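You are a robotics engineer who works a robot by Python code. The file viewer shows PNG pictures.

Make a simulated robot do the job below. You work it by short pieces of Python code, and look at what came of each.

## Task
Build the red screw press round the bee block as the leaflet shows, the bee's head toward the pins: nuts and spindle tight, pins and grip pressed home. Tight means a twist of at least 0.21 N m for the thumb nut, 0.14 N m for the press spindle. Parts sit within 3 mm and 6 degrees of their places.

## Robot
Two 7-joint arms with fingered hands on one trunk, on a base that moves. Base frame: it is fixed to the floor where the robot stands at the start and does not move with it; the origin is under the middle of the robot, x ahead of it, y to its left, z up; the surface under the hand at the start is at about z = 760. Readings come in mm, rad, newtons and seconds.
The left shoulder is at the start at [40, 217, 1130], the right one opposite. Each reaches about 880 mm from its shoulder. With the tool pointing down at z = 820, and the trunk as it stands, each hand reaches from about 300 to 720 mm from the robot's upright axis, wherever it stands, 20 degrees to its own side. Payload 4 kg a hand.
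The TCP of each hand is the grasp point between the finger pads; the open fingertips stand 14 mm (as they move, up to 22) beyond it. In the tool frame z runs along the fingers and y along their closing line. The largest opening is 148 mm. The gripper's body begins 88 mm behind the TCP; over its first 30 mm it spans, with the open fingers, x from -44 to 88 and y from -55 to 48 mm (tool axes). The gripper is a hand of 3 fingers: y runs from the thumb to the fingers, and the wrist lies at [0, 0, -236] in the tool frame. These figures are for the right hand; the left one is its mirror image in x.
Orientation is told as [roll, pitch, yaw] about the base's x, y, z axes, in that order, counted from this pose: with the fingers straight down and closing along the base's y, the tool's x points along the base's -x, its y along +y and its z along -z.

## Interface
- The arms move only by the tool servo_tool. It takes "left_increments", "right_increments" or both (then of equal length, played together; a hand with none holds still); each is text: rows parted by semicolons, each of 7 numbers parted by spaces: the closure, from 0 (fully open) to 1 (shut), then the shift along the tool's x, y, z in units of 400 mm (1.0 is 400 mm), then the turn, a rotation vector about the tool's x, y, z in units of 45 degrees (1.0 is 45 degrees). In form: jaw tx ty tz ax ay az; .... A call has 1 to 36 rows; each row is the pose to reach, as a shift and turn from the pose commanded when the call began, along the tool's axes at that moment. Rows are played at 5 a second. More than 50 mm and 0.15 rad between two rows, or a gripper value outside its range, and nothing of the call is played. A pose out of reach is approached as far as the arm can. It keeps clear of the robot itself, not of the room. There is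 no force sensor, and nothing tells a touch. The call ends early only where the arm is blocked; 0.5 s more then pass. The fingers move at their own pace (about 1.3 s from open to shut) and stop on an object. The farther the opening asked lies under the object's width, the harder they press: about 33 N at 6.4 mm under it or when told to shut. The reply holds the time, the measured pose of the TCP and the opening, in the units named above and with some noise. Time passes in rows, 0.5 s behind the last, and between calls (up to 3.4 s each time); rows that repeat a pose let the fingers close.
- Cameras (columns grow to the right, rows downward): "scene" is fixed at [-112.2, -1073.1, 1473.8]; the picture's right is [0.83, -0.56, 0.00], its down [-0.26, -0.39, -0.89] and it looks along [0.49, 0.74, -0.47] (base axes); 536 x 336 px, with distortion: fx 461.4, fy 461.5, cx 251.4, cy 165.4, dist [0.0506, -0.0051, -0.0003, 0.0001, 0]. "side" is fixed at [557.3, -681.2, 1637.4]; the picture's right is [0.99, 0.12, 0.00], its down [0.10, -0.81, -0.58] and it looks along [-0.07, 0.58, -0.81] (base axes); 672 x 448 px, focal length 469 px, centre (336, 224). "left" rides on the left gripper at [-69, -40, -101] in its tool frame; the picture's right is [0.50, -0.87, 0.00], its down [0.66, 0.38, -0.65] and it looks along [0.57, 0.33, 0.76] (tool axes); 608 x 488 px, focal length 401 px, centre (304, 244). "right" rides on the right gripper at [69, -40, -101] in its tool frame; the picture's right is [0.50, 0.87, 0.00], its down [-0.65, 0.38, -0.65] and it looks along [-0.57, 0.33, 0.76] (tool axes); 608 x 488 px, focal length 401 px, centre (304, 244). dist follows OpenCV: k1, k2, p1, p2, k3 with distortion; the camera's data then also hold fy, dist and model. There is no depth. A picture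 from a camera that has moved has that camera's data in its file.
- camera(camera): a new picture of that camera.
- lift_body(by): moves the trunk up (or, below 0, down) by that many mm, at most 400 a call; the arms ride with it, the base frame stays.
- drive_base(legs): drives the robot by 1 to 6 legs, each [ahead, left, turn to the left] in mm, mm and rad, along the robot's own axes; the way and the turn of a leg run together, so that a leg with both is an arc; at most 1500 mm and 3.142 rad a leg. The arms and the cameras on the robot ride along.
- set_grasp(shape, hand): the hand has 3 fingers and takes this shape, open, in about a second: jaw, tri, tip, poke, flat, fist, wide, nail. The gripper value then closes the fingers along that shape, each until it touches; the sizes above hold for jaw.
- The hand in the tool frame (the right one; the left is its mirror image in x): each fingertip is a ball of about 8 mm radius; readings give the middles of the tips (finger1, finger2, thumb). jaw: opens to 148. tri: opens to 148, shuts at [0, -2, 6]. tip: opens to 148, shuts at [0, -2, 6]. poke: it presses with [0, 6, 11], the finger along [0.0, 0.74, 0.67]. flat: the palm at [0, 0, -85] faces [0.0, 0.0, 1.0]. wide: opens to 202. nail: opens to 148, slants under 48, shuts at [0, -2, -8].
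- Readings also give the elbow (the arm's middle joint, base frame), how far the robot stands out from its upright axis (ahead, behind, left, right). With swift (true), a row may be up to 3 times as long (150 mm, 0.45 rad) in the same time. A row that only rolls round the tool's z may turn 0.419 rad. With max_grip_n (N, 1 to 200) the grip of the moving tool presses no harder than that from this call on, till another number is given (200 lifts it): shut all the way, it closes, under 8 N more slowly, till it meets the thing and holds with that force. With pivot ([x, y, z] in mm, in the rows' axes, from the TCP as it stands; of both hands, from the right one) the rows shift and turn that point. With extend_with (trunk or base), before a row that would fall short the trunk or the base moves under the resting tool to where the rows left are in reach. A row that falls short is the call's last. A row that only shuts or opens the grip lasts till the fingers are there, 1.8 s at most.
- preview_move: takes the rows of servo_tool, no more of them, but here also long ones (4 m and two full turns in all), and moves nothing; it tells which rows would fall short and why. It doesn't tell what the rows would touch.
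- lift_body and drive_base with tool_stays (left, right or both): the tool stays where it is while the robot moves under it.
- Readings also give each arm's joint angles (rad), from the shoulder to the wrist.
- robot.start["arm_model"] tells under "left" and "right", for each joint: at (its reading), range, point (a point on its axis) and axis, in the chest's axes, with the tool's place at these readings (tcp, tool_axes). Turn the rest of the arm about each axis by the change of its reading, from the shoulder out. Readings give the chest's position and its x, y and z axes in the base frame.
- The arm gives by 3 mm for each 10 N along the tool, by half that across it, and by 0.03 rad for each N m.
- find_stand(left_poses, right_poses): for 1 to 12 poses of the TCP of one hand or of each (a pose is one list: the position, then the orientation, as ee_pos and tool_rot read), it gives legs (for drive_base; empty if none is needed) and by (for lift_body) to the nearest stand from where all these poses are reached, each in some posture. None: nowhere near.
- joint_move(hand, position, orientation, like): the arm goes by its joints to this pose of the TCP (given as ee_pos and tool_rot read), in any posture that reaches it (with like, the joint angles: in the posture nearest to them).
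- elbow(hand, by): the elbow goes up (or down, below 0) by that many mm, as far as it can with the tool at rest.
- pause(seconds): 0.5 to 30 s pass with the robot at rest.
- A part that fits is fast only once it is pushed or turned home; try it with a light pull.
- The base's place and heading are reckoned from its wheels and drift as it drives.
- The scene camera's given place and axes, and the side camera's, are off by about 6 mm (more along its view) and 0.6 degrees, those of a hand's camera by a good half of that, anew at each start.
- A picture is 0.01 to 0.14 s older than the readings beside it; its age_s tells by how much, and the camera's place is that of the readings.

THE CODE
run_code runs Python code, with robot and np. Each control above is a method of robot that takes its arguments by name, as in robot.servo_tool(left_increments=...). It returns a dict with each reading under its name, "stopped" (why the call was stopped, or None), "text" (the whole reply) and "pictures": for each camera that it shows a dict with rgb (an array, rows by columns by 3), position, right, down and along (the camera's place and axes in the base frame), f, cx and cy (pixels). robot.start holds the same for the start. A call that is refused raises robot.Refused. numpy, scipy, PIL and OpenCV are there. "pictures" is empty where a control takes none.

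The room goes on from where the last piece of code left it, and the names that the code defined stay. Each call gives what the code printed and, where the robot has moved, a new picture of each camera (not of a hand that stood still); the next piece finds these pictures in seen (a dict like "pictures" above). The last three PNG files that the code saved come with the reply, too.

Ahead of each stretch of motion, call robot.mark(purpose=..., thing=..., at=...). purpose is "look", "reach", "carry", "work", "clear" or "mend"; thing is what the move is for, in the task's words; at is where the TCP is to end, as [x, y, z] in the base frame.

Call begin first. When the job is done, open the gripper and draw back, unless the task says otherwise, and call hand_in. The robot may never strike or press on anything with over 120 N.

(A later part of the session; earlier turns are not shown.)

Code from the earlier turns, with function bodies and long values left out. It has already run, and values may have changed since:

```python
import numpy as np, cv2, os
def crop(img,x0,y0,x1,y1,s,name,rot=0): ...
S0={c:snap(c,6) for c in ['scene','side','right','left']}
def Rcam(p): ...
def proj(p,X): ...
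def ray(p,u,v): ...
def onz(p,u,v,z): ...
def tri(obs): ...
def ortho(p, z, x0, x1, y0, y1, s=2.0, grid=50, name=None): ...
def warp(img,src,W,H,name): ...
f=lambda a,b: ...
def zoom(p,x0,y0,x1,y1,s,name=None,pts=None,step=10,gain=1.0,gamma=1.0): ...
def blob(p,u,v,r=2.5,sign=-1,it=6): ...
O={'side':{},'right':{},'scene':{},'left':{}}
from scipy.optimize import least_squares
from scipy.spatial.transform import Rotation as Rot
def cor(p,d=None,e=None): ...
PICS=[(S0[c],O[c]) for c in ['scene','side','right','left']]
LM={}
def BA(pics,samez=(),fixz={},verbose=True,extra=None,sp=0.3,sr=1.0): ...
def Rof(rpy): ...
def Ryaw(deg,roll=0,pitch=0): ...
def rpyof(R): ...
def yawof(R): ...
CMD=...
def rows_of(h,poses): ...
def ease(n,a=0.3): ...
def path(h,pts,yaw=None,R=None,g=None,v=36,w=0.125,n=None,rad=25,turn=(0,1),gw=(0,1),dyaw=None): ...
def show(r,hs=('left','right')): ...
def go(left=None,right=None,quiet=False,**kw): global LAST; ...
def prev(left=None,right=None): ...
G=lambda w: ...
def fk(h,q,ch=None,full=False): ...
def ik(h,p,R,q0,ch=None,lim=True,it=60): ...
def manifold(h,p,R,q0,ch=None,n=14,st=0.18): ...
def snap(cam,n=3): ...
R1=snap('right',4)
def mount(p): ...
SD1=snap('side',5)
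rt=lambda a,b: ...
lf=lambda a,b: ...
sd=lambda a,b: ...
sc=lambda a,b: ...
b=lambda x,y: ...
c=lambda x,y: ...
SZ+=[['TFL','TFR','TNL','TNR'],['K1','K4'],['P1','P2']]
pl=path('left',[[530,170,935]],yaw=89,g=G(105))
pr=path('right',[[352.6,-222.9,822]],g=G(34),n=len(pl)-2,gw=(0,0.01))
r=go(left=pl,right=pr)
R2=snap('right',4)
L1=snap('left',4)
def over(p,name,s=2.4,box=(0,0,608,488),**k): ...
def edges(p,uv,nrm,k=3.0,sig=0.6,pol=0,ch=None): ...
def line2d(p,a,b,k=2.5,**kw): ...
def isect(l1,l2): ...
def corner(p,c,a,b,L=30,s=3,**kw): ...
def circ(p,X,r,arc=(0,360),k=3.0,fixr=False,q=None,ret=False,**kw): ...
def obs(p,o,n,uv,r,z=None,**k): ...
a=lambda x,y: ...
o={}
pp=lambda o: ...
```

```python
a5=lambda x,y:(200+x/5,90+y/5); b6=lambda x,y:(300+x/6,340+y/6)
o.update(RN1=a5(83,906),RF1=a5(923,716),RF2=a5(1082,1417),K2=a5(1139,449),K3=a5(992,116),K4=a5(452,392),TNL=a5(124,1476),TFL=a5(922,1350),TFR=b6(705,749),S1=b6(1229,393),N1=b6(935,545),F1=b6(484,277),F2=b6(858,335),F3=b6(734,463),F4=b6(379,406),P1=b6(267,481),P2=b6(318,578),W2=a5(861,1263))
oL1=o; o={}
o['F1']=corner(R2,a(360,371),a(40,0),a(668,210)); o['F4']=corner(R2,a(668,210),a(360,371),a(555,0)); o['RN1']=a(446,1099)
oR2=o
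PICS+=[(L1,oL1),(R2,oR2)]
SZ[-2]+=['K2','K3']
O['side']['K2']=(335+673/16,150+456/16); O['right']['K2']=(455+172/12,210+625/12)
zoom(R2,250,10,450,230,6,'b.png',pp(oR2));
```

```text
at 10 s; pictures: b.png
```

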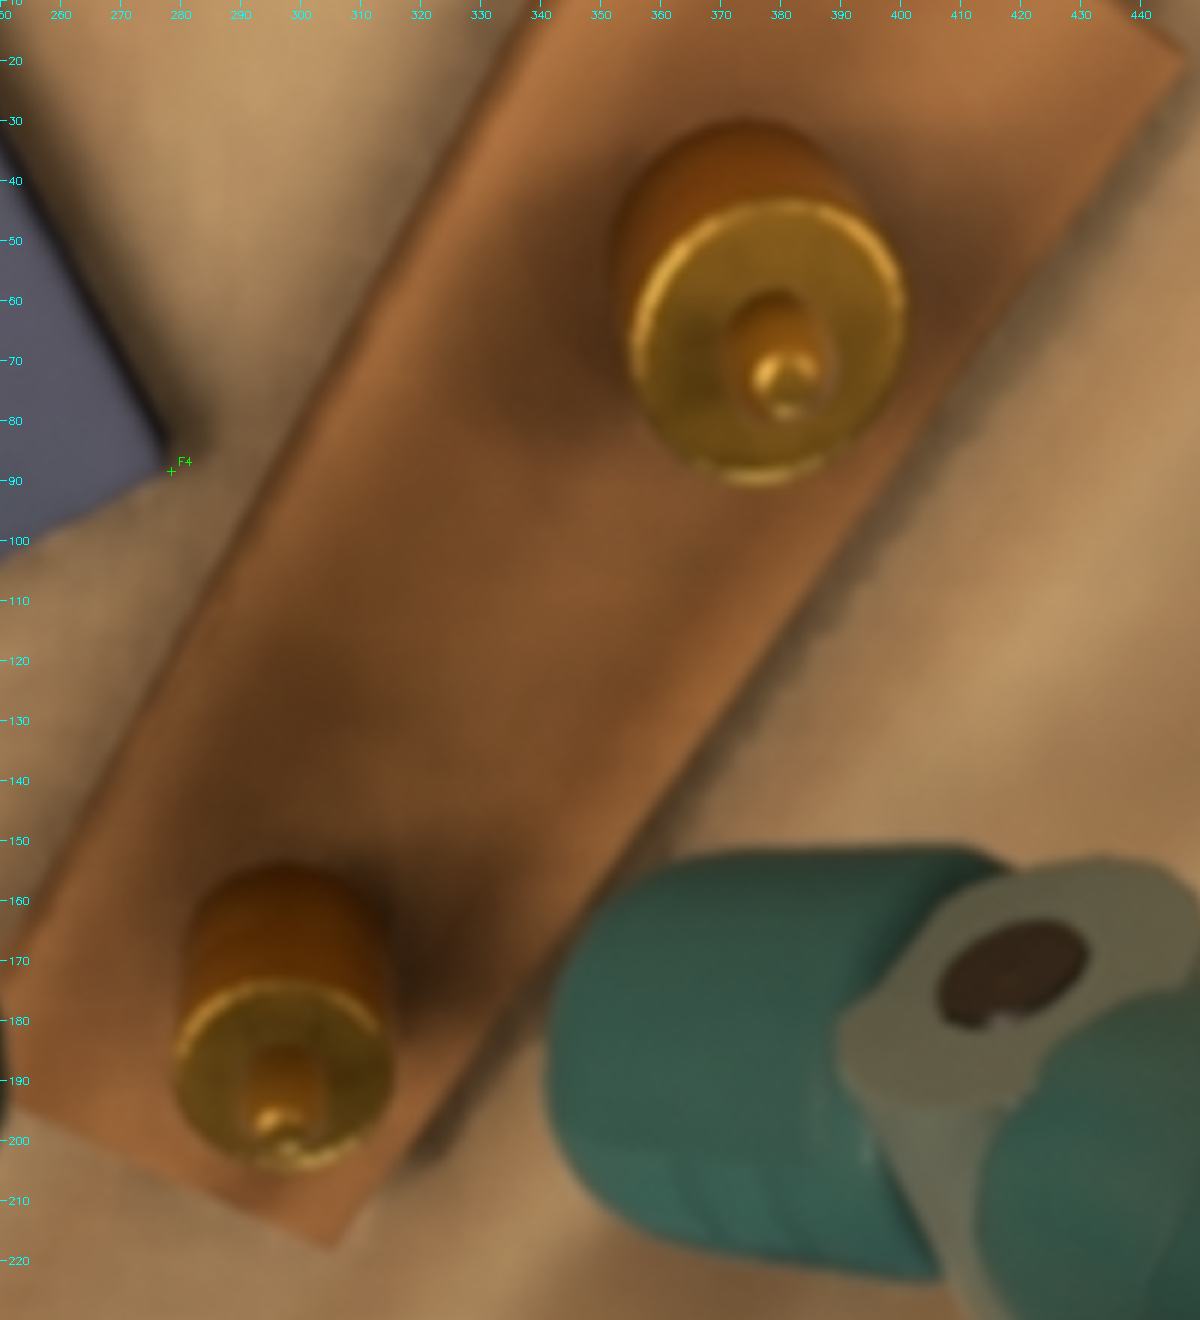

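```python
c6=lambda x,y:(250+x/6,10+y/6)
oR2.update(P1=c6(286,1138),P2=c6(786,386))
LM['Q1']=np.array([352.6,-222.9,793.]);LM['Q2']=np.array([340.8,-271.4,793.])
obs(R2,oR2,'Q1',c6(283,1074),7,arc=(60,300),k=2);obs(R2,oR2,'Q2',c6(767,342),7,arc=(60,300),k=2)
oR1=PICS[4][1]; oR1['Q1']=(180+876/7,616/7); oL1.update(Q1=b6(266,448),Q2=b6(317,548)); O['right']['Q1']=(380+359/8,30+136/8)
SZ+=[['Q1','Q2']]
names=BA(PICS,SZ,sp=0.5,sr=1.5)
for n in names: print(n,LM[n],end='; ')
print(); print(circ(R2,LM['Q1'],7,arc=(60,300)), circ(R2,LM['Q1']-[0,0,13],7,arc=(-60,60),k=4))
def toolcam(p):
    q=cor(p,e=np.zeros(6)); return q
```

```text
Q1 [ 352.18 -221.57  793.  ] 6.98 0.07
Q2 [ 340.38 -270.9   793.  ] 6.83 0.19
scene [-3.41 -1.06 -1.8   5.34  1.61  4.78] +- [2.6  2.52 2.97 1.71 1.93 2.18]
side [-1.32  2.56 -1.79  4.43  1.15 -0.91] +- [2.3  2.33 2.43 2.11 2.25 2.04]
left [ 0.08  2.05 -1.29  2.14  0.83  5.94] +- [0.93 1.46 1.7  1.8  2.08 1.88]
right [ 2.91 -1.82  2.19 -2.41 -0.36 -1.87] +- [0.63 1.39 1.59 1.44 1.54 1.73]
0 scene 33 rms 0.18  []
1 side 41 rms 0.24  []
2 right 35 rms 0.34 [ 0.4   0.21 -0.08 -0.78 -0.22 -0.45] []
3 left 11 rms 0.33 [ 0.11  0.2  -0.5  -0.13 -0.03  1.13] []
4 right 24 rms 0.30 [-0.16  0.24  0.05 -0.6  -0.43  0.21] []
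5 left 31 rms 0.25 [-0.11 -0.1   0.47  0.44  0.16 -0.34] []
6 right 7 rms 0.22 [-0.09 -0.61  0.06  1.05  0.59 -0.04] []
B_FL [788.02 237.92 769.63]; B_FR [ 607.53 -500.43  769.64]; B_NL [410.7  330.44 769.65]; B_NR [ 228.73 -408.    769.65]; C1 [529.47 254.57 785.13]; C2 [512.6  186.36 785.16]; CF2 [515.77 159.68 785.12]; CN1 [451.42 298.8  785.16]; CN2 [423.41 182.37 785.05]; F1 [ 410.65 -209.39  775.37]; F2 [ 469.4  -273.    775.29]; F3 [ 426.63 -312.98  775.37]; F4 [ 367.16 -249.67  775.32]; K1 [481.04  56.72 784.55]; K2 [563.31  55.87 784.59]; K4 [481.83 114.22 784.46]; N1 [ 456.31 -362.76  782.23]; N2 [447.12  92.13 782.23]; N3 [559.26 178.79 782.23]; N4 [582.54 253.85 782.23]; P1 [ 352.16 -221.94  799.77]; P2 [ 340.47 -270.71  799.71]; PA [550.75 -32.06 778.57]; PB [662.2  -55.34 778.55]; PC [ 625.13 -235.09  778.55]; PD [ 513.51 -212.36  778.55]; Q1 [ 352.25 -221.49  792.66]; Q2 [ 340.46 -270.9   792.62]; RF1 [515.97  25.64 785.64]; RF2 [ 463.36 -187.32  785.62]; RN1 [370.33  60.71 785.59]; RN2 [ 318.3  -151.09  785.64]; S1 [ 533.03 -323.79  781.61]; S2 [ 353.38 -376.3   773.59]; S3 [575.06  15.68 773.57]; S4 [416.16 226.1  773.63]; TFL [494.23  11.71 888.38]; TFR [ 450.39 -166.1   888.36]; TNL [383.52  39.56 888.39]; TNR [ 339.83 -138.99  888.38]; W1 [462.55 -38.07 785.75]; W2 [ 445.63 -105.91  785.7 ]; YA [632.97 230.87 782.3 ]; YB [743.39 203.63 782.3 ]; YC [699.16  25.09 782.3 ]; YD [588.78  52.63 782.29]; YN [666.37 128.46 797.47]; 
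(array([ 352.29, -221.45,  792.66]), 7.0, (np.float64(297.1140598190562), np.float64(189.38999591512717)), 0.08) (array([ 352.41, -222.37,  779.66]), 6.97, (np.float64(297.8523414681139), np.float64(169.45113856102253)), 0.04)
at 10 s; pictures: none, as the robot has not moved
```

```python
# nominal mount, averaged over the readings
def nominal(h):
    s=1 if h=='right' else -1
    al=np.array([-0.567*s,0.327,0.756]); al/=np.linalg.norm(al); rt=np.array([0.5,0.866*s,0]); rt-=al*(rt@al); rt/=np.linalg.norm(rt)
    return np.array([rt,np.cross(al,rt),al])
for p in [R1,R2,L1]:
    t,R=mount(p); print(p['cam'],t,Rot.from_matrix(R@nominal(p['cam']).T).as_rotvec()*1000)
for h in ['right','left']:
    p=S0[h]; p['tcp']=np.array(robot.start[h+'_ee_pos']); p['rot']=Rof(robot.start[h+'_tool_rot']); p['tips']=np.array(robot.start[h+'_fingertips']); t,R=mount(p); print(h,t,Rot.from_matrix(R@nominal(h).T).as_rotvec()*1000)
MT={'right':np.array([69.3,-40.,-100.7]),'left':np.array([-69.3,-40.,-100.7])}
def tcam(h,d=None):
    R=nominal(h); q=dict(position=MT[h],right=R[0],down=R[1],along=R[2],f=401.4,cx=304.,cy=244.,cam=h); return cor(q,d,np.zeros(6))
def balls(p,rho=8):
    q=tcam(p['cam']); out=[]
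    for c in p['tips']:
        d=c-q['position']; L=np.linalg.norm(d); d/=L; e1=np.cross(d,[0,0,1]); e1/=np.linalg.norm(e1); e2=np.cross(d,e1)
        out+=[proj(q,c+rho*(np.cos(t)*e1+np.sin(t)*e2)) for t in np.arange(0,6.28,0.15)]
    return out
zoom(R2,170,120,430,340,5,'a.png',balls(R2)); zoom(R1,0,0,608,488,2.4,'b.png',balls(R1),step=20); zoom(L1,0,0,608,488,2.4,'c.png',balls(L1),step=20);
```

```text
right [  69.46  -40.8  -100.28] [-1.51  0.31  1.46]
right [  69.36  -41.39 -101.4 ] [-0.14 -1.99  0.03]
left [-68.68 -38.35 -99.65] [-0.6   0.93  0.66]
right [  68.42  -41.74 -100.44] [-0.22 -0.36  0.96]
left [ -68.3   -41.6  -100.64] [-0.14  0.77 -0.52]
at 10 s; pictures: a.png, b.png, c.png
```

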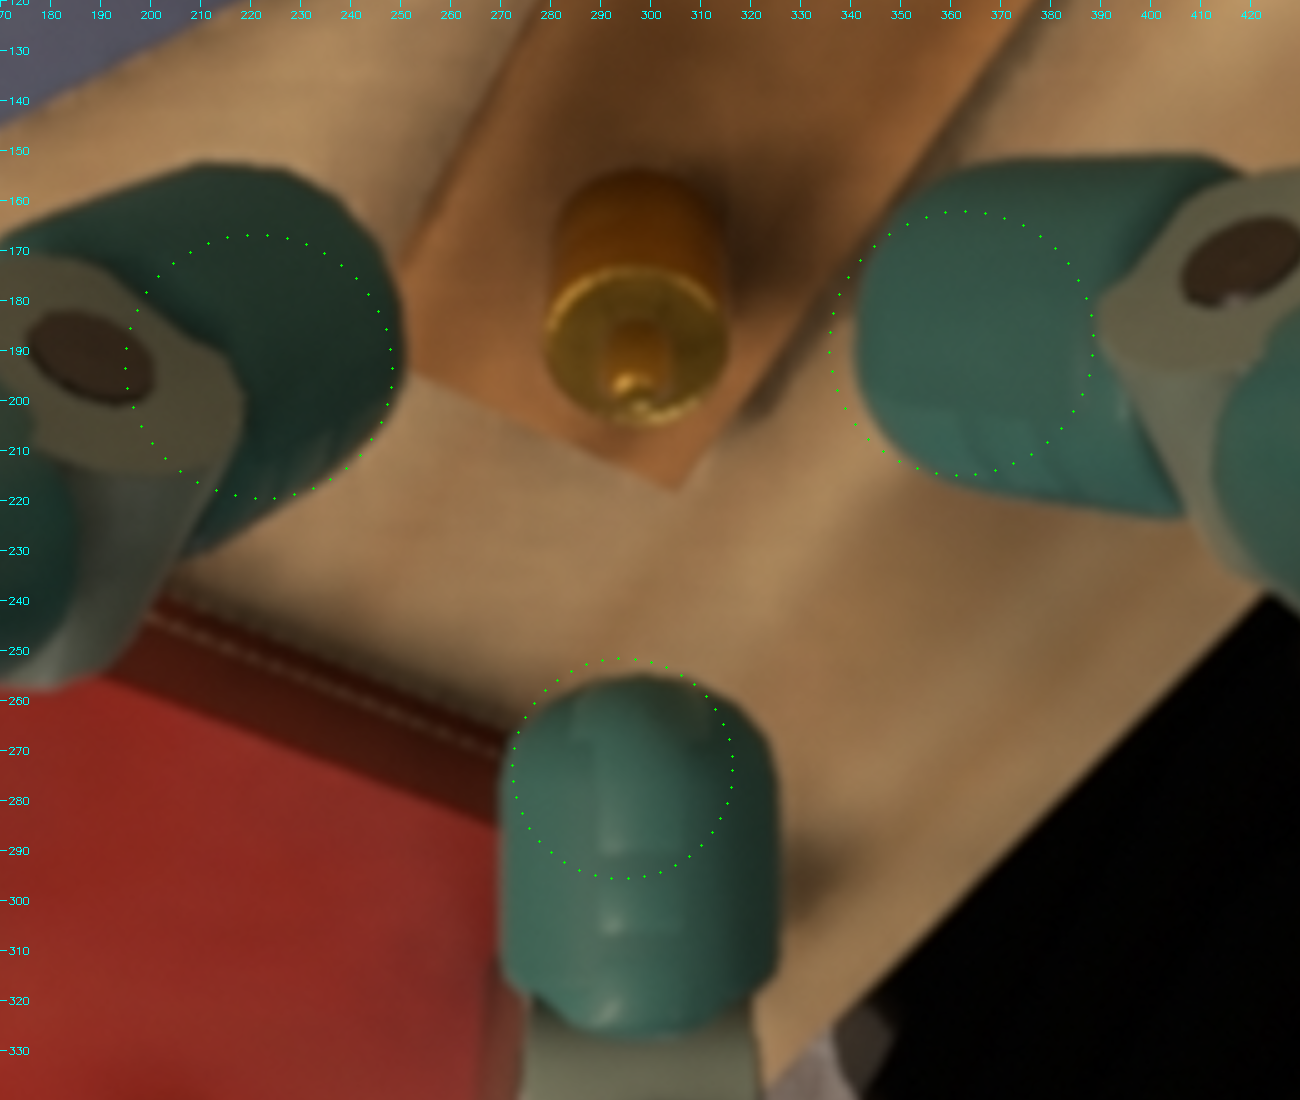

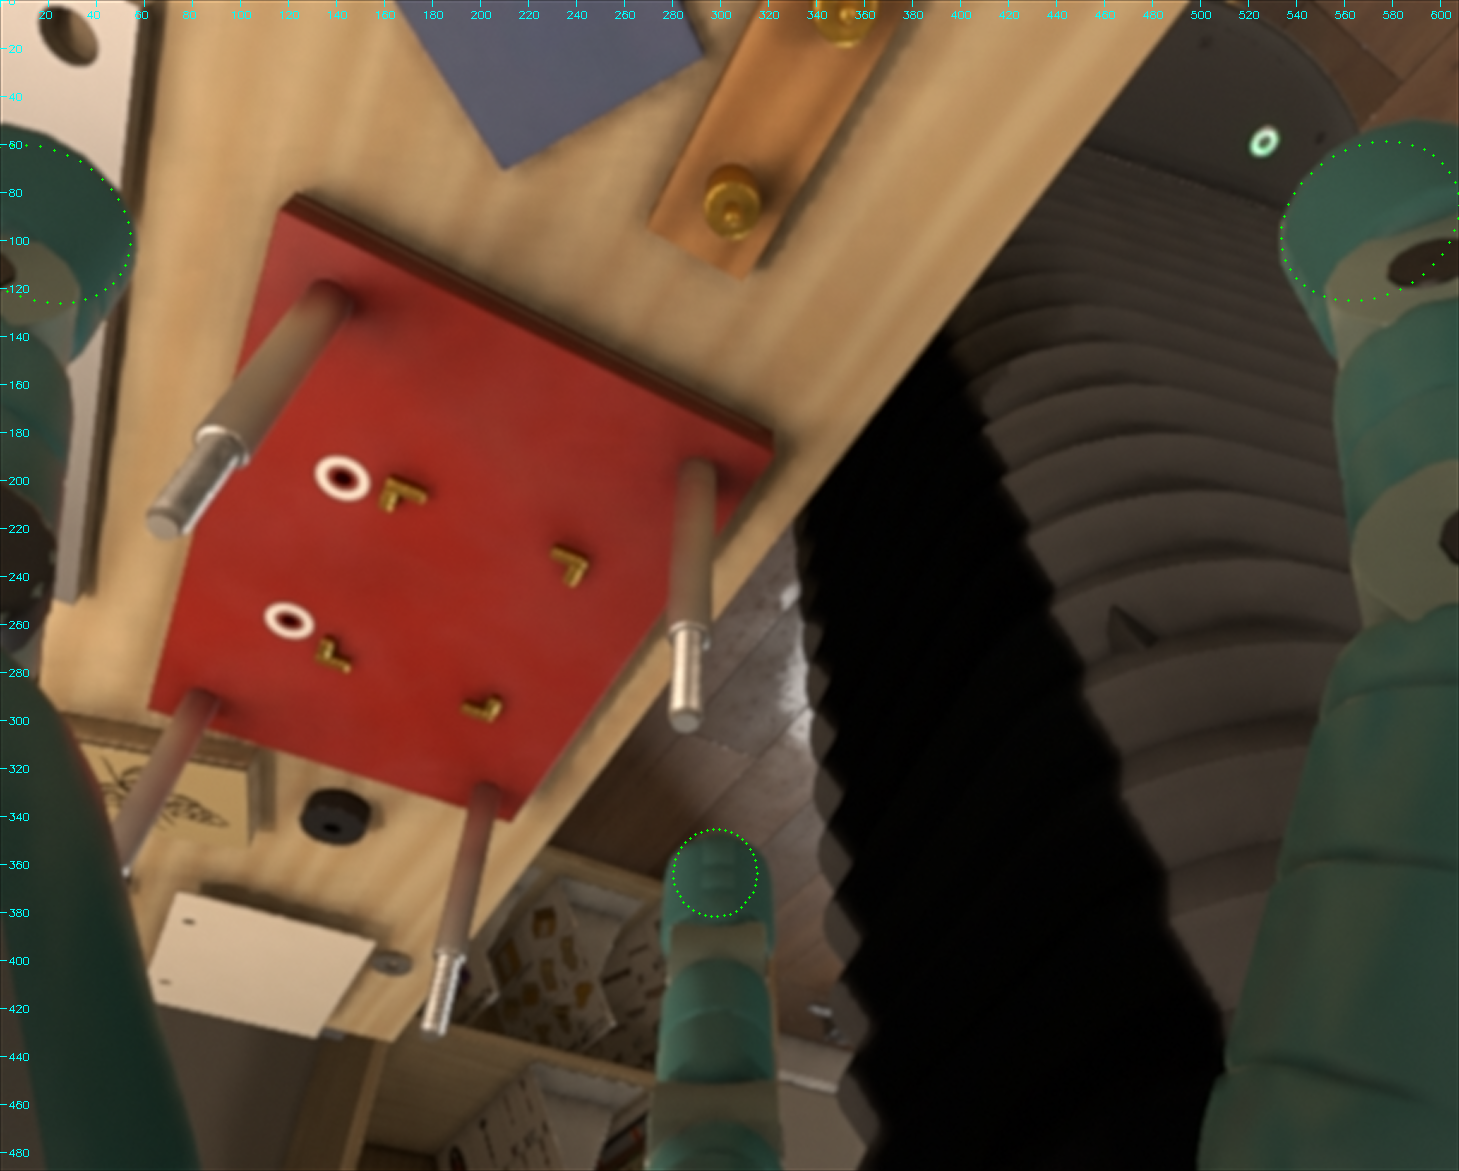

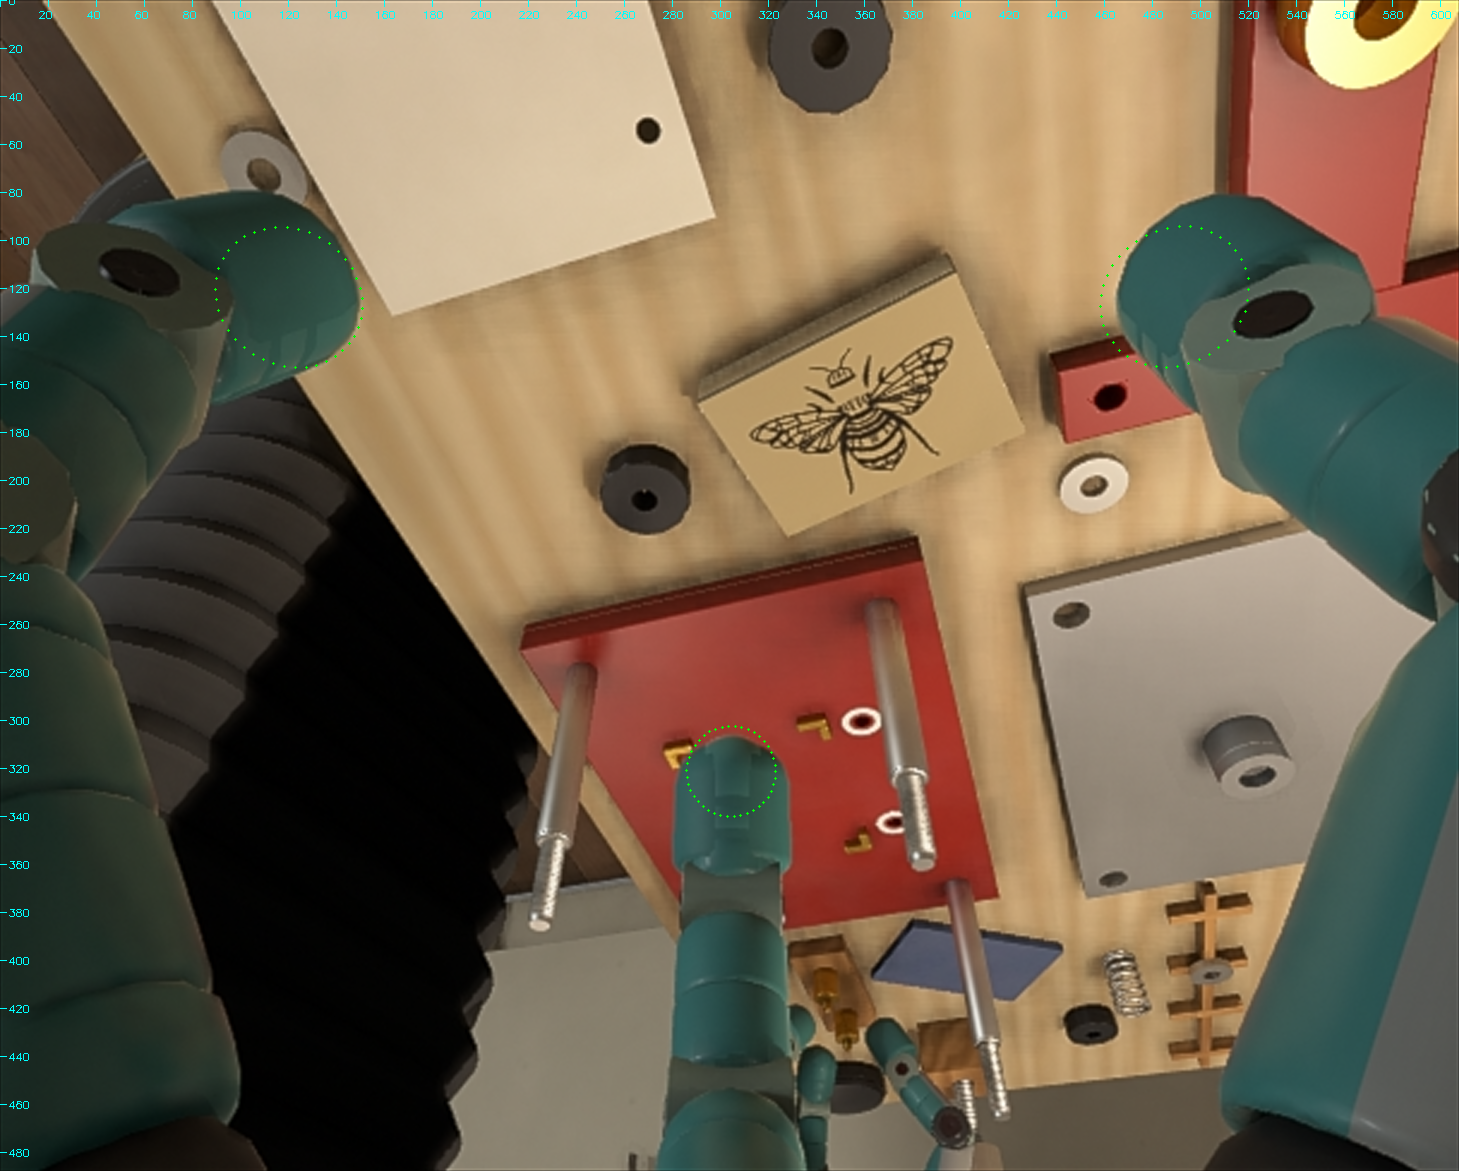

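```python
print(r['text']); print(r['pictures'].keys())
for h in ['left','right']:
    for nm,p in [('reply',r['pictures'].get(h)),('seen',seen.get(h)),('now',robot.camera(camera=h)['pictures'][h])]:
        if p is None: continue
        rot=Rof(r[h+'_tool_rot']); Rt=Rcam(p).T@nominal(h)
        print(h,nm,p['position'],p['age_s'],rot.T@(p['position']-r[h+'_ee_pos']),'tcp by cam',p['position']-Rt@MT[h],Rot.from_matrix(Rt@CMD[h]['R'].T).as_rotvec()*1000)
```

```text
clock: 9.5
left_ee_pos: [529.0, 169.2, 936.1]
left_tool_rot: [0.004, 0.0, 1.551]
left_grip_width: 102.2
left_shape: jaw
left_fingertips: [[-51.8, 30.7, 5.9], [51.9, 29.4, 5.9], [0.1, -60.5, 6.0]]
left_joint angles: [1.682, 0.59, -1.595, 1.63, -2.115, 1.957, 0.382]
left_elbow: [357.5, 396.9, 1163.8]
right_ee_pos: [352.1, -223.4, 822.0]
right_tool_rot: [-0.001, -0.002, 1.326]
right_grip_width: 34.1
right_shape: jaw
right_fingertips: [[21.2, 11.7, 6.2], [-20.6, 11.3, 5.7], [-1.0, -24.9, 5.2]]
right_joint angles: [1.71, 0.883, -2.023, 2.344, -2.192, 1.499, 1.279]
right_elbow: [290.0, -482.0, 1147.4]
left joints allow a turn about the tool's z of: [3.491, -2.967]
right joints allow a turn about the tool's z of: [2.443, -4.538]
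trunk travel left (down, up): [-300.0, 206.0]
robot x, y, heading: [-1.6, -2.5, 0.006]
stands out: [612.0, 276.0, 461.0, 556.0]
chest position: [5.9, -1.0, 1126.9]
chest axes: [[1.0, 0.0, -0.0044], [0.0, 1.0, 0.0004], [0.0044, -0.0004, 1.0]]
dict_keys([])
left seen [ 569.1  237.1 1035.6] 0.029 [-68.68 -38.35 -99.65] tcp by cam [527.26 168.73 935.01] [ 1.17  4.67 -2.45]
left now [ 569.1  237.1 1035.6] 0.029 [-68.68 -38.35 -99.65] tcp by cam [527.26 168.73 935.01] [ 1.17  4.67 -2.45]
right seen [ 375.3 -300.9  923.3] 0.04 [  69.36  -41.39 -101.4 ] tcp by cam [ 353.19 -223.88  822.69] [ 1.16 -0.07  0.88]
right now [ 375.3 -300.9  923.3] 0.04 [  69.36  -41.39 -101.4 ] tcp by cam [ 353.19 -223.88  822.69] [ 1.16 -0.07  0.88]
at 10 s; pictures: none, as the robot has not moved
```

```python
def tcp_est(p):
    q=cor(p); t=tcam(p['cam']); Rt=Rcam(q).T@Rcam(t); return q['position']-Rt@t['position'],Rt
for p in (R1,R2,L1):
    t,Rt=tcp_est(p); print(t,t-p['cmd']['p'],t-p['tcp'],Rot.from_matrix(Rt@p['cmd']['R'].T).as_rotvec()*1000)
off=tcp_est(R2)[0]-CMD['right']['p']
tg=np.array([352.3,-221.5,796.3])-off
robot.mark(purpose='reach',thing='first pin',at=tg.tolist())
pr=path('right',[tg],g=G(24),n=4); pr+=[(tg,pr[-1][1],1.0)]
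r=go(right=pr,max_grip_n=30)
R3=snap('right',4); zoom(R3,170,110,430,340,5,'a.png',balls(R3));
```

```text
[ 357.38 -226.6   938.42] [ 1.38 -2.   -1.58] [ 0.88 -0.3  -0.48] [ 0.43 -1.06  0.88]
[ 353.44 -224.15  822.33] [ 0.84 -1.25  0.33] [ 1.34 -0.75  0.33] [ 2.29 -0.19  0.46]
[527.01 168.56 934.63] [-2.99 -1.44 -0.37] [-1.99 -0.64 -1.47] [ 0.74  4.8  -2.81]
right pos [ 350.8 -221.3  799.7] err [-0.66 -1.05  3.73] yaw 75.9 rot err mrad [-0.48  2.18 -1.45] width 21.1 tips [[8.4, 3.9, 0.0], [-9.6, 5.7, 2.9], [0.2, -16.2, 4.2]] q [1.651, 0.867, -2.037, 2.325, -2.248, 1.477, 1.304]
at 12 s; pictures: scene, right, side, a.png
```

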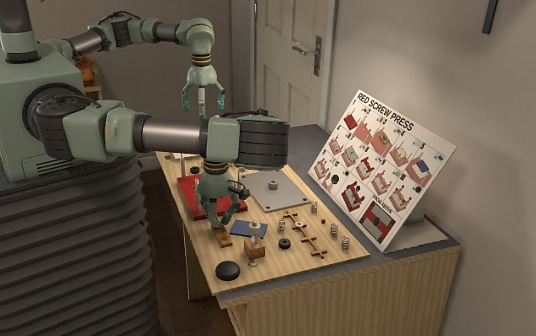

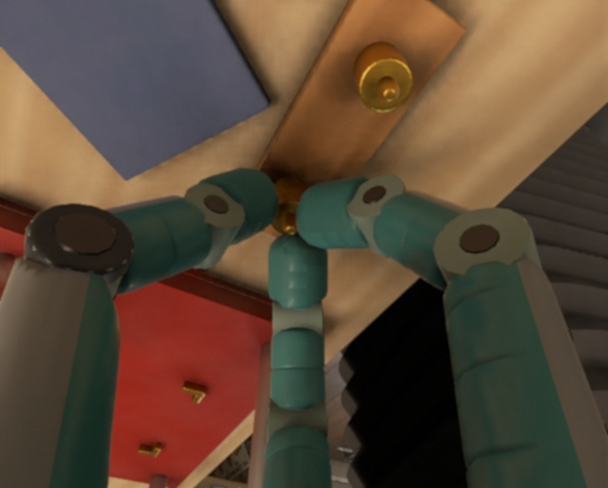

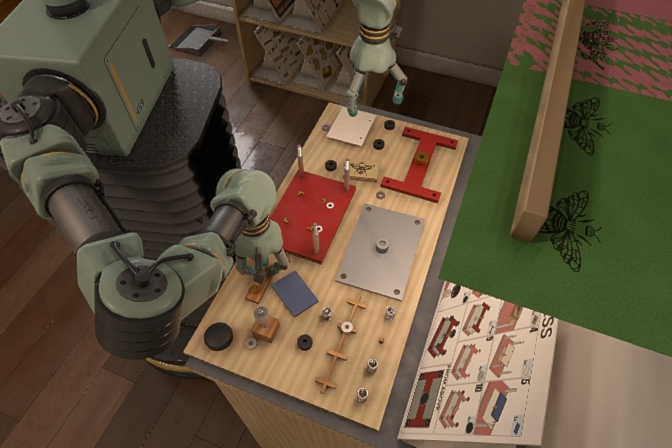

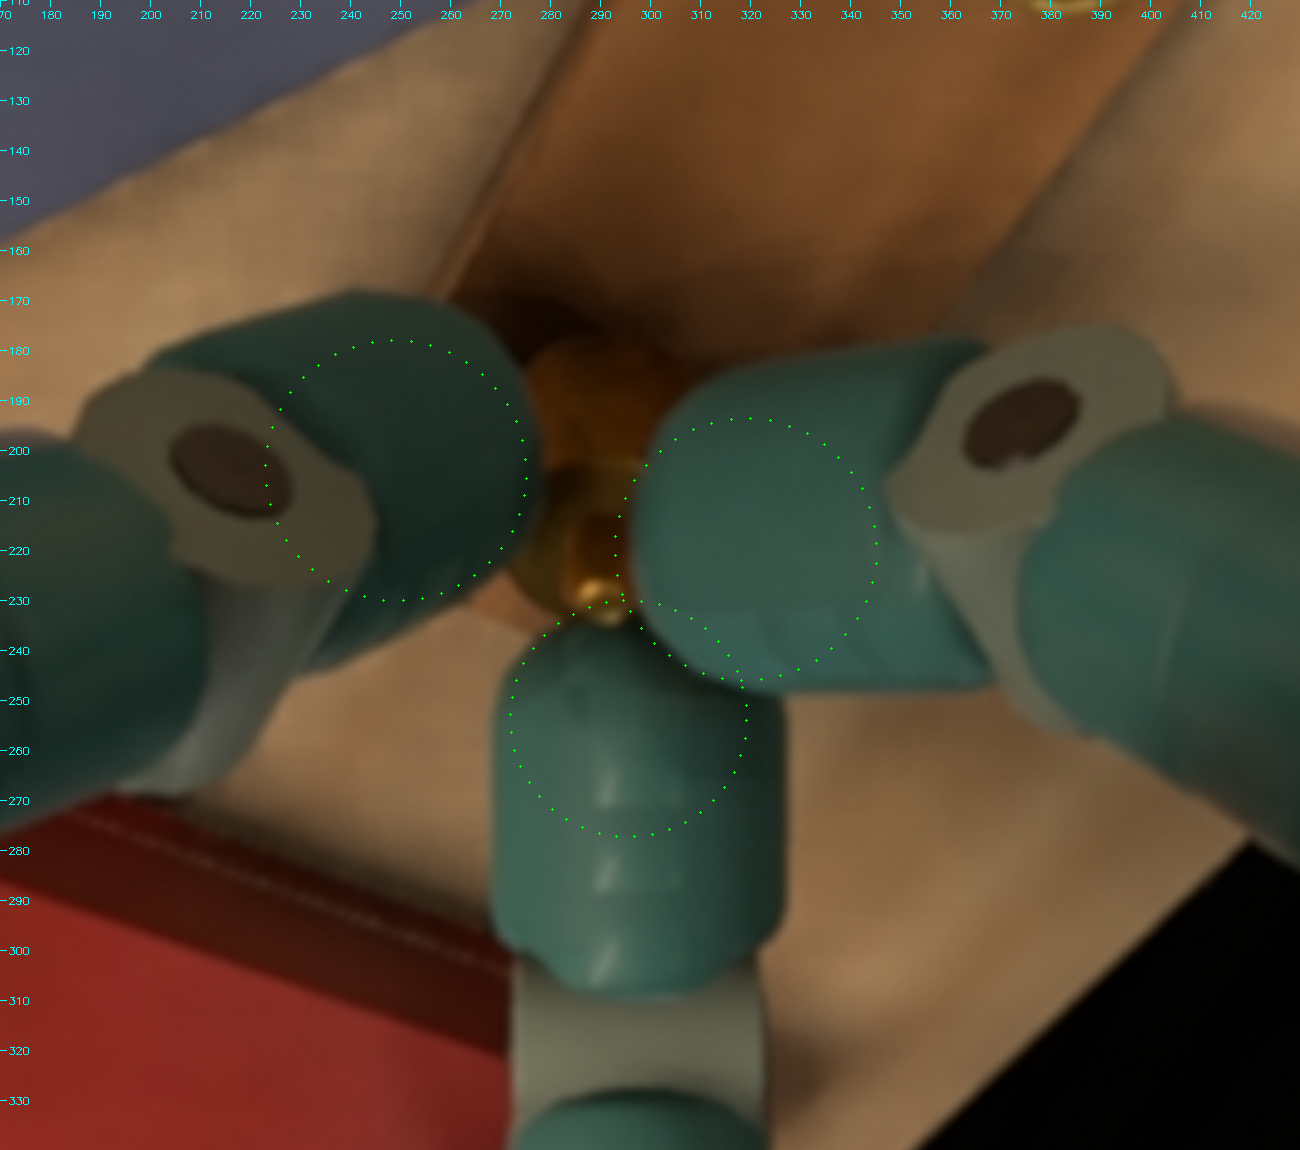

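```python
robot.mark(purpose='mend',thing='first pin',at=tg.tolist())
r=go(right=[(tg,CMD['right']['R'],G(26))])
R4=snap('right',4); zoom(R4,170,110,430,340,5,'a.png',balls(R4));
o={}
o['F1']=corner(R4,(127,181),(0,50),(270,105)); o['F4']=corner(R4,(271,107),(127,181),(212,0))
obs(R4,o,'Q2',(385,86),7,arc=(60,300),k=4);print(o)
```

```text
right pos [ 350.5 -221.7  798.6] err [-0.96 -1.45  2.63] yaw 75.9 rot err mrad [ 1.46  1.7  -1.45] width 25.6 tips [[9.4, 5.0, -1.9], [-12.4, 7.4, 3.3], [0.6, -18.1, 4.9]] q [1.646, 0.867, -2.039, 2.323, -2.251, 1.473, 1.307]
Q2 [ 340.28 -270.26  792.62] 6.93 0.29
{'F1': (np.float64(128.11165640027244), np.float64(180.77509856346592)), 'F4': (np.float64(272.84256688295534), np.float64(107.32240091716226)), 'Q2': (np.float64(388.6565473059526), np.float64(89.22146842919406))}
at 13 s; pictures: scene, right, side, a.png
```

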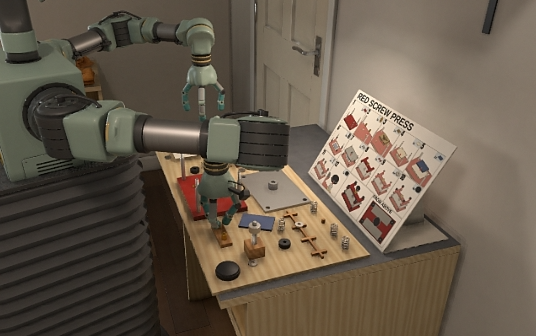

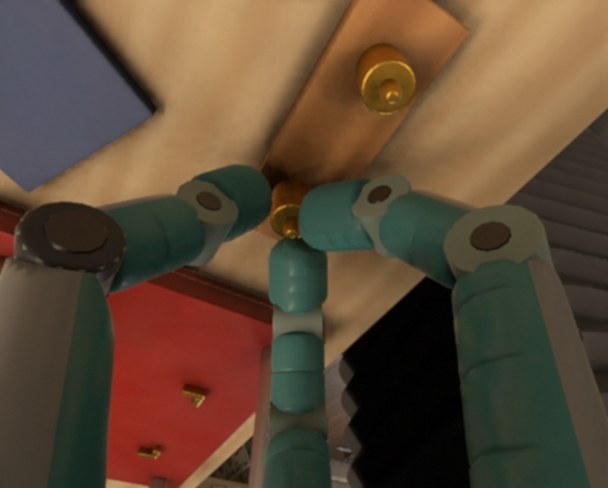

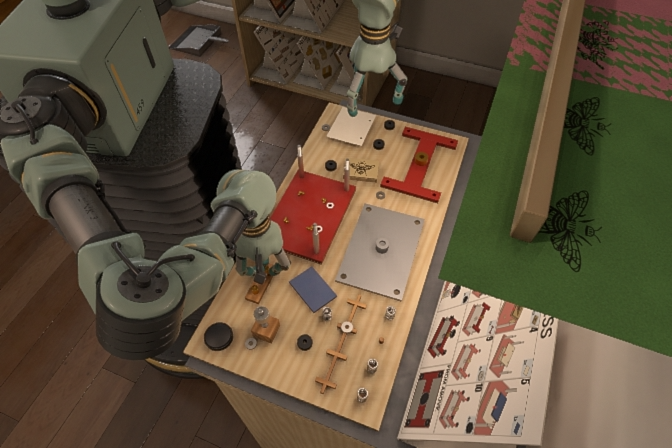

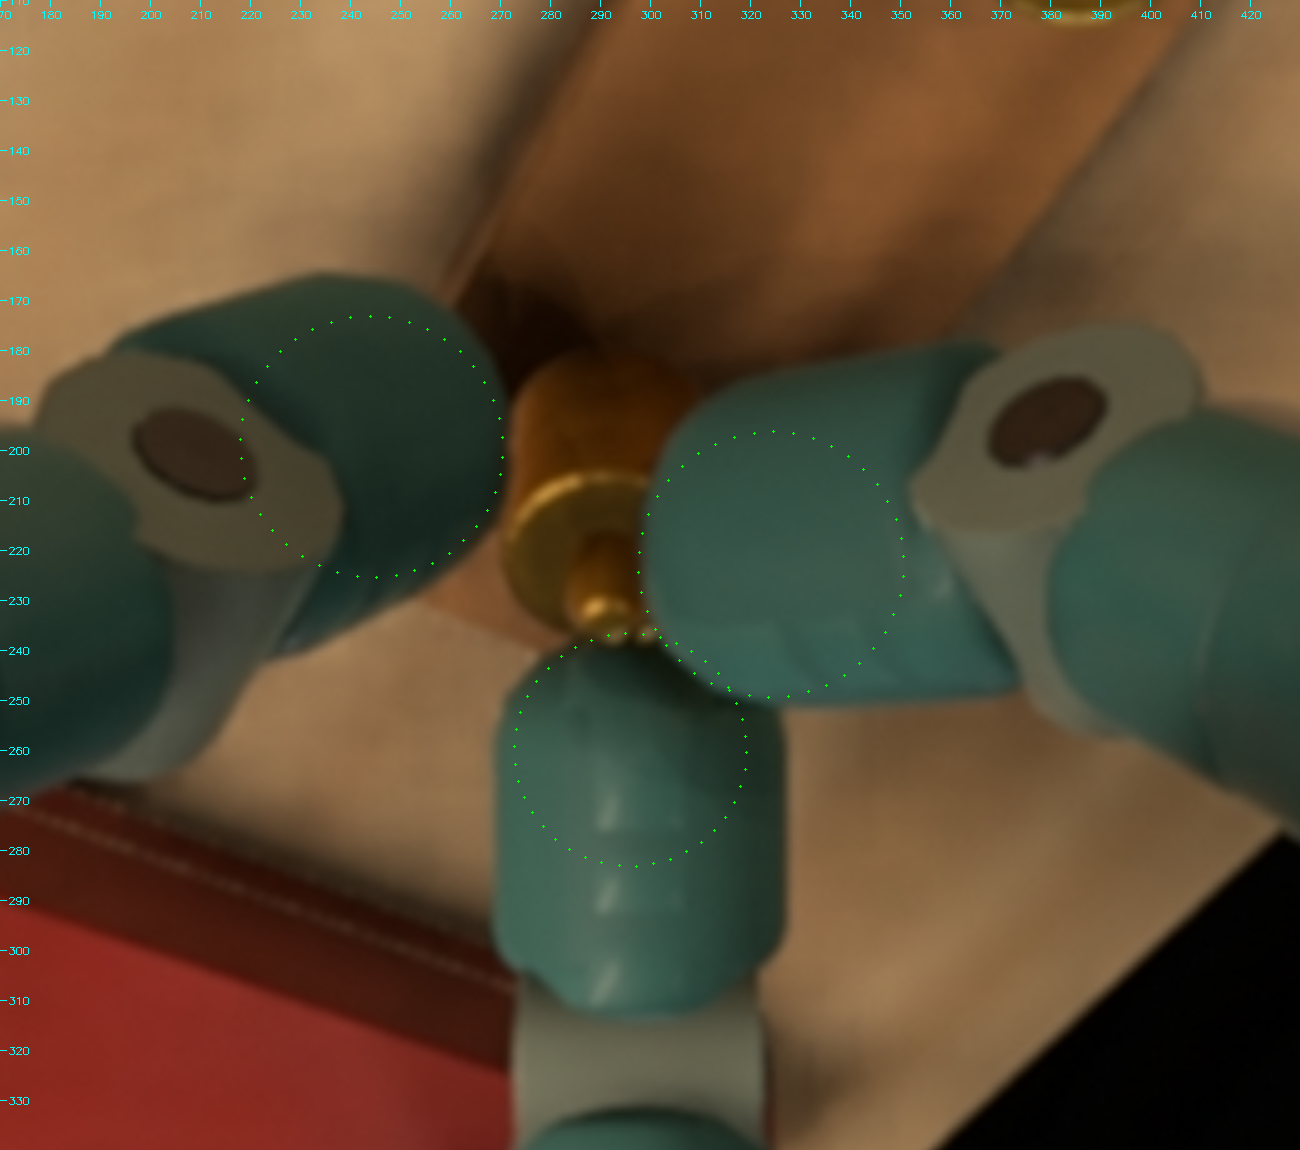

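```python
SD2=snap('side',5); SC2=snap('scene',5)
print(r['text'])
ortho(cor(SD2),775,250,700,-480,100,2.4,name='a.png')
ortho(cor(SD1),775,250,700,-480,100,2.4,name='b.png')
zoom(SC2,170,150,330,290,8,'c.png');
```

```text
clock: 12.7
left_ee_pos: [528.8, 169.2, 936.3]
left_tool_rot: [0.004, 0.0, 1.551]
left_grip_width: 102.2
left_shape: jaw
left_fingertips: [[-51.8, 30.7, 5.9], [51.9, 29.4, 5.9], [0.1, -60.5, 6.0]]
left_joint angles: [1.682, 0.588, -1.595, 1.628, -2.115, 1.957, 0.38]
left_elbow: [358.3, 395.1, 1161.8]
right_ee_pos: [350.5, -221.7, 798.6]
right_tool_rot: [0.002, -0.001, 1.325]
right_grip_width: 25.6
right_shape: jaw
right_fingertips: [[9.4, 5.0, -1.9], [-12.4, 7.4, 3.3], [0.6, -18.1, 4.9]]
right_joint angles: [1.646, 0.867, -2.039, 2.323, -2.251, 1.473, 1.307]
right_elbow: [299.2, -477.4, 1129.5]
right joints allow a turn about the tool's z of: [2.269, -4.538]
trunk travel left (down, up): [-300.0, 206.0]
robot x, y, heading: [-1.6, -2.5, 0.006]
stands out: [612.0, 276.0, 461.0, 552.0]
chest position: [4.8, -0.3, 1126.9]
chest axes: [[1.0, 0.0, -0.0037], [0.0, 1.0, 0.0003], [0.0037, -0.0003, 1.0]]
at 13 s; pictures: a.png, b.png, c.png
```

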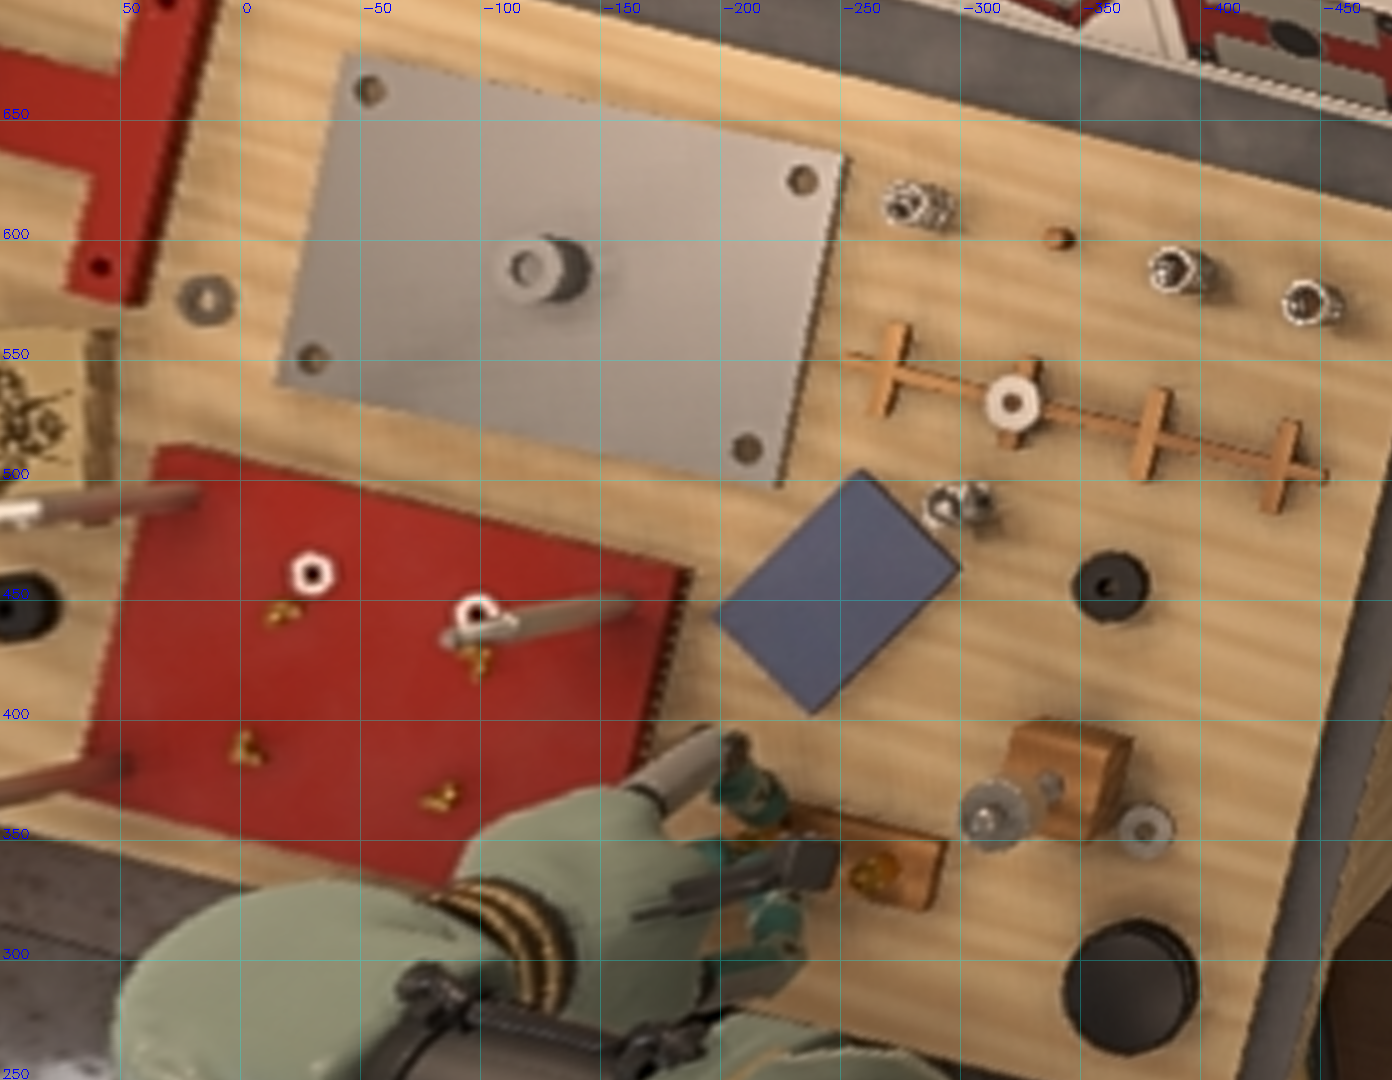

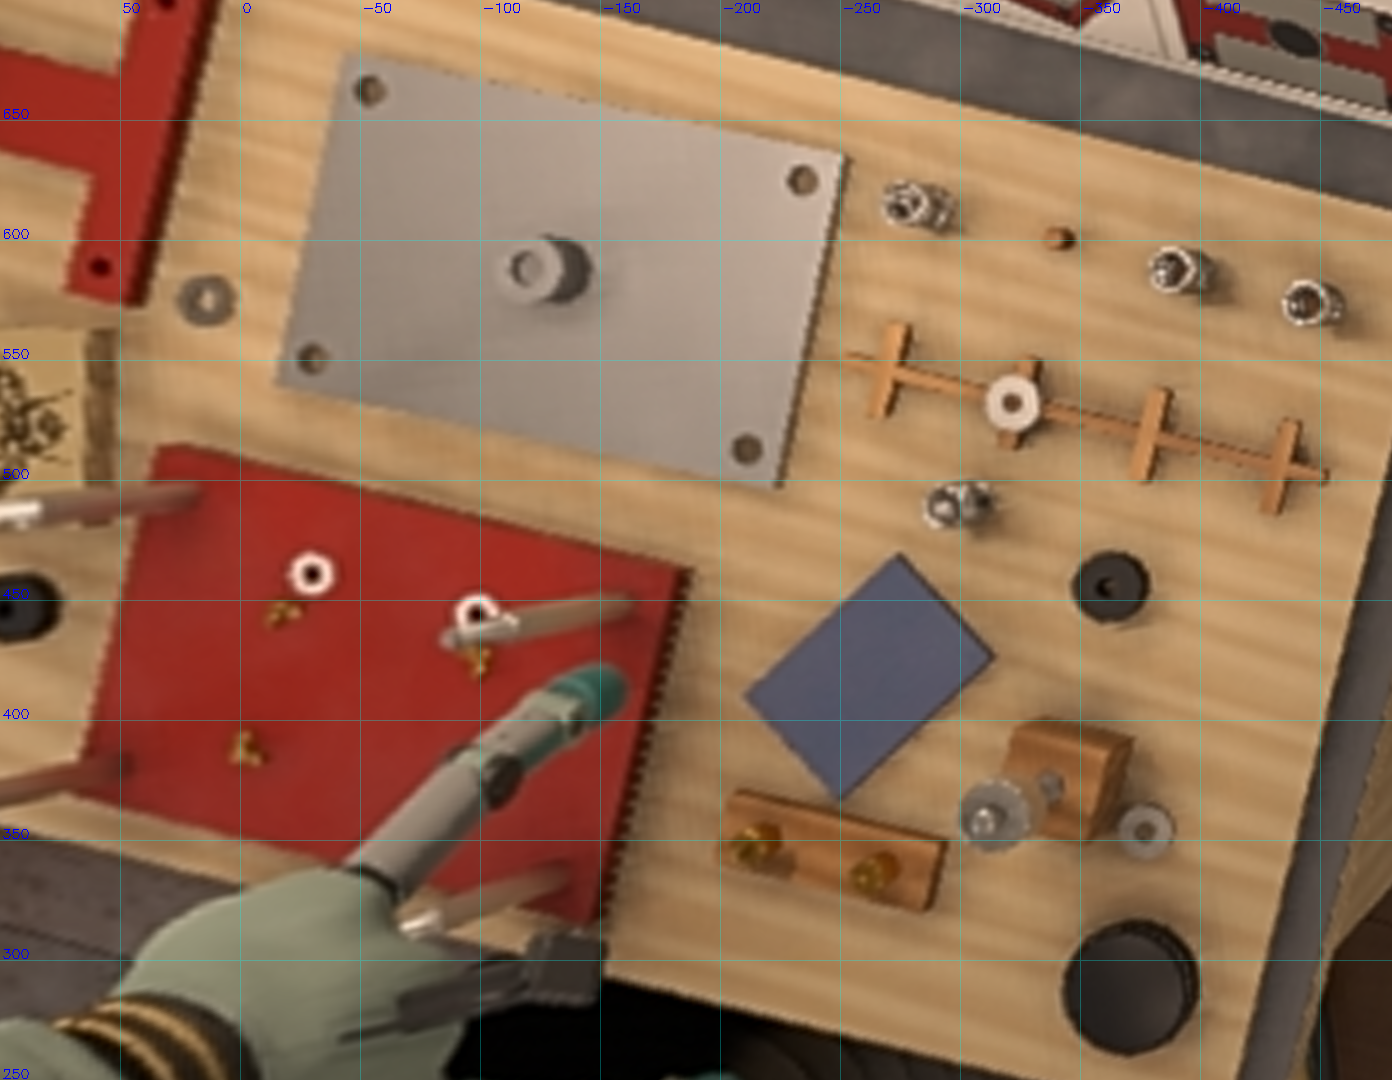

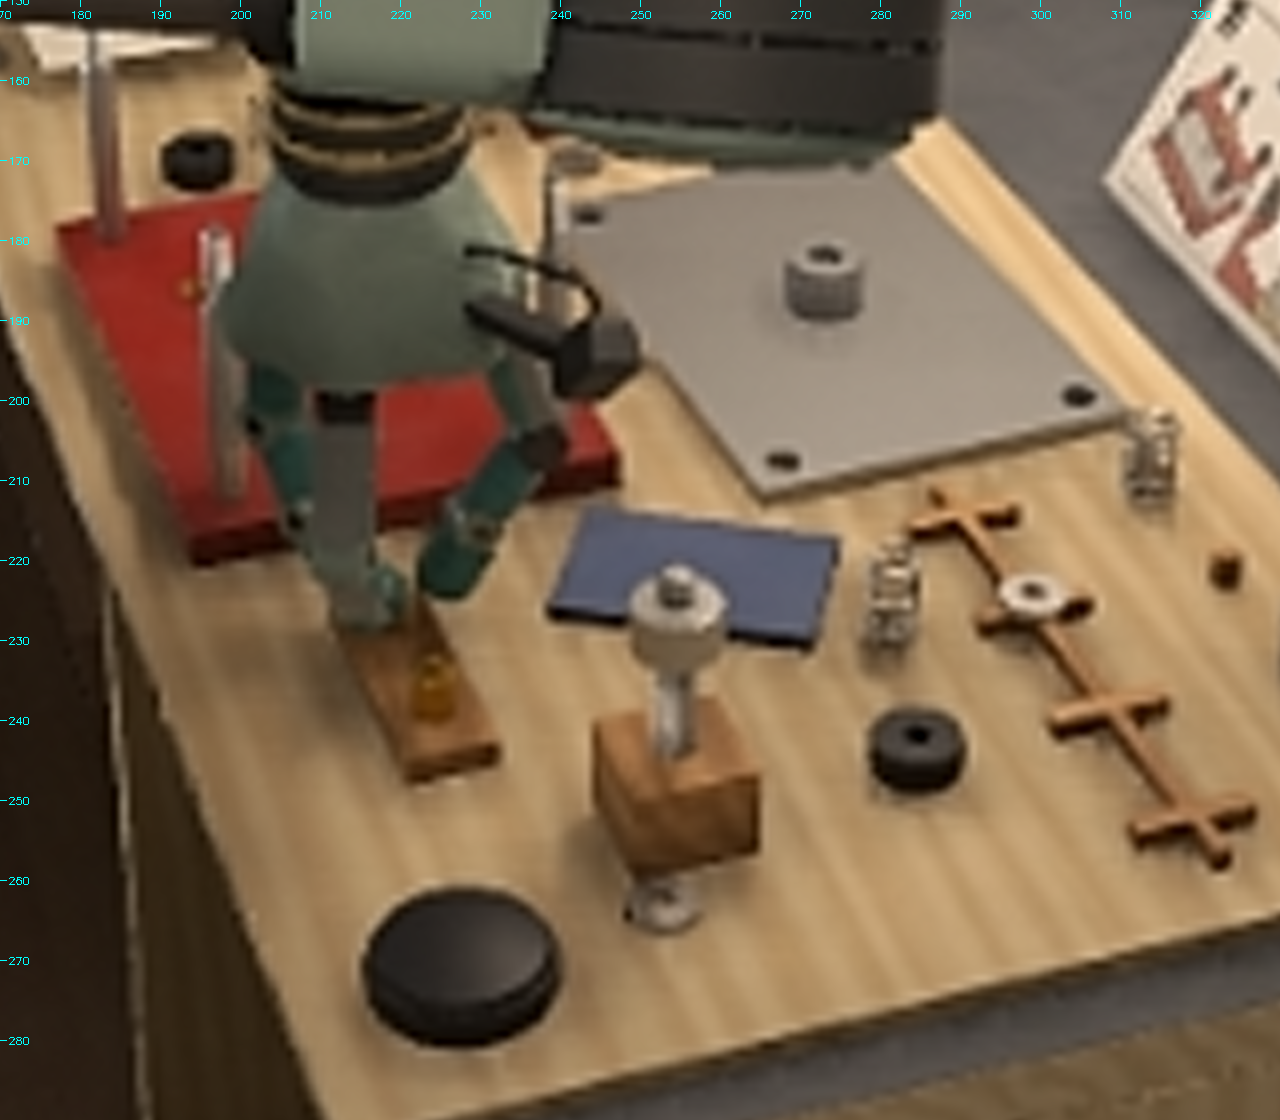

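```python
t=tcam('right')
for nm,uv in [('R2 knuckle',(52,228)),('R2 distal',(188,191)),('R4 knuckle',(77,237))]:
    d=ray(t,*uv); print(nm,t['position']+d*(11-t['position'][0])/d[0])
Rr=CMD['right']['R']
robot.mark(purpose='mend',thing='first pin',at=tg.tolist())
r=go(right=[(tg+[0,0,z],Rr,G(30)) for z in (5,11,11,6,2,0)])
R5=snap('right',4); zoom(R5,170,110,430,340,5,'a.png',balls(R5));
```

```text
R2 knuckle [ 11.   -53.76 -42.89]
R2 distal [ 11.   -34.95 -16.9 ]
R4 knuckle [ 11.   -49.62 -42.87]
right pos [ 350.6 -220.5  796.2] err [-0.86 -0.25  0.23] yaw 76.0 rot err mrad [ 1.7  -1.45 -0.45] width 30.1 tips [[18.8, 10.8, 5.8], [-19.0, 11.0, 5.6], [-0.4, -23.5, 5.8]] q [1.639, 0.867, -2.033, 2.325, -2.26, 1.475, 1.309]
at 14 s; pictures: scene, right, side, a.png
```

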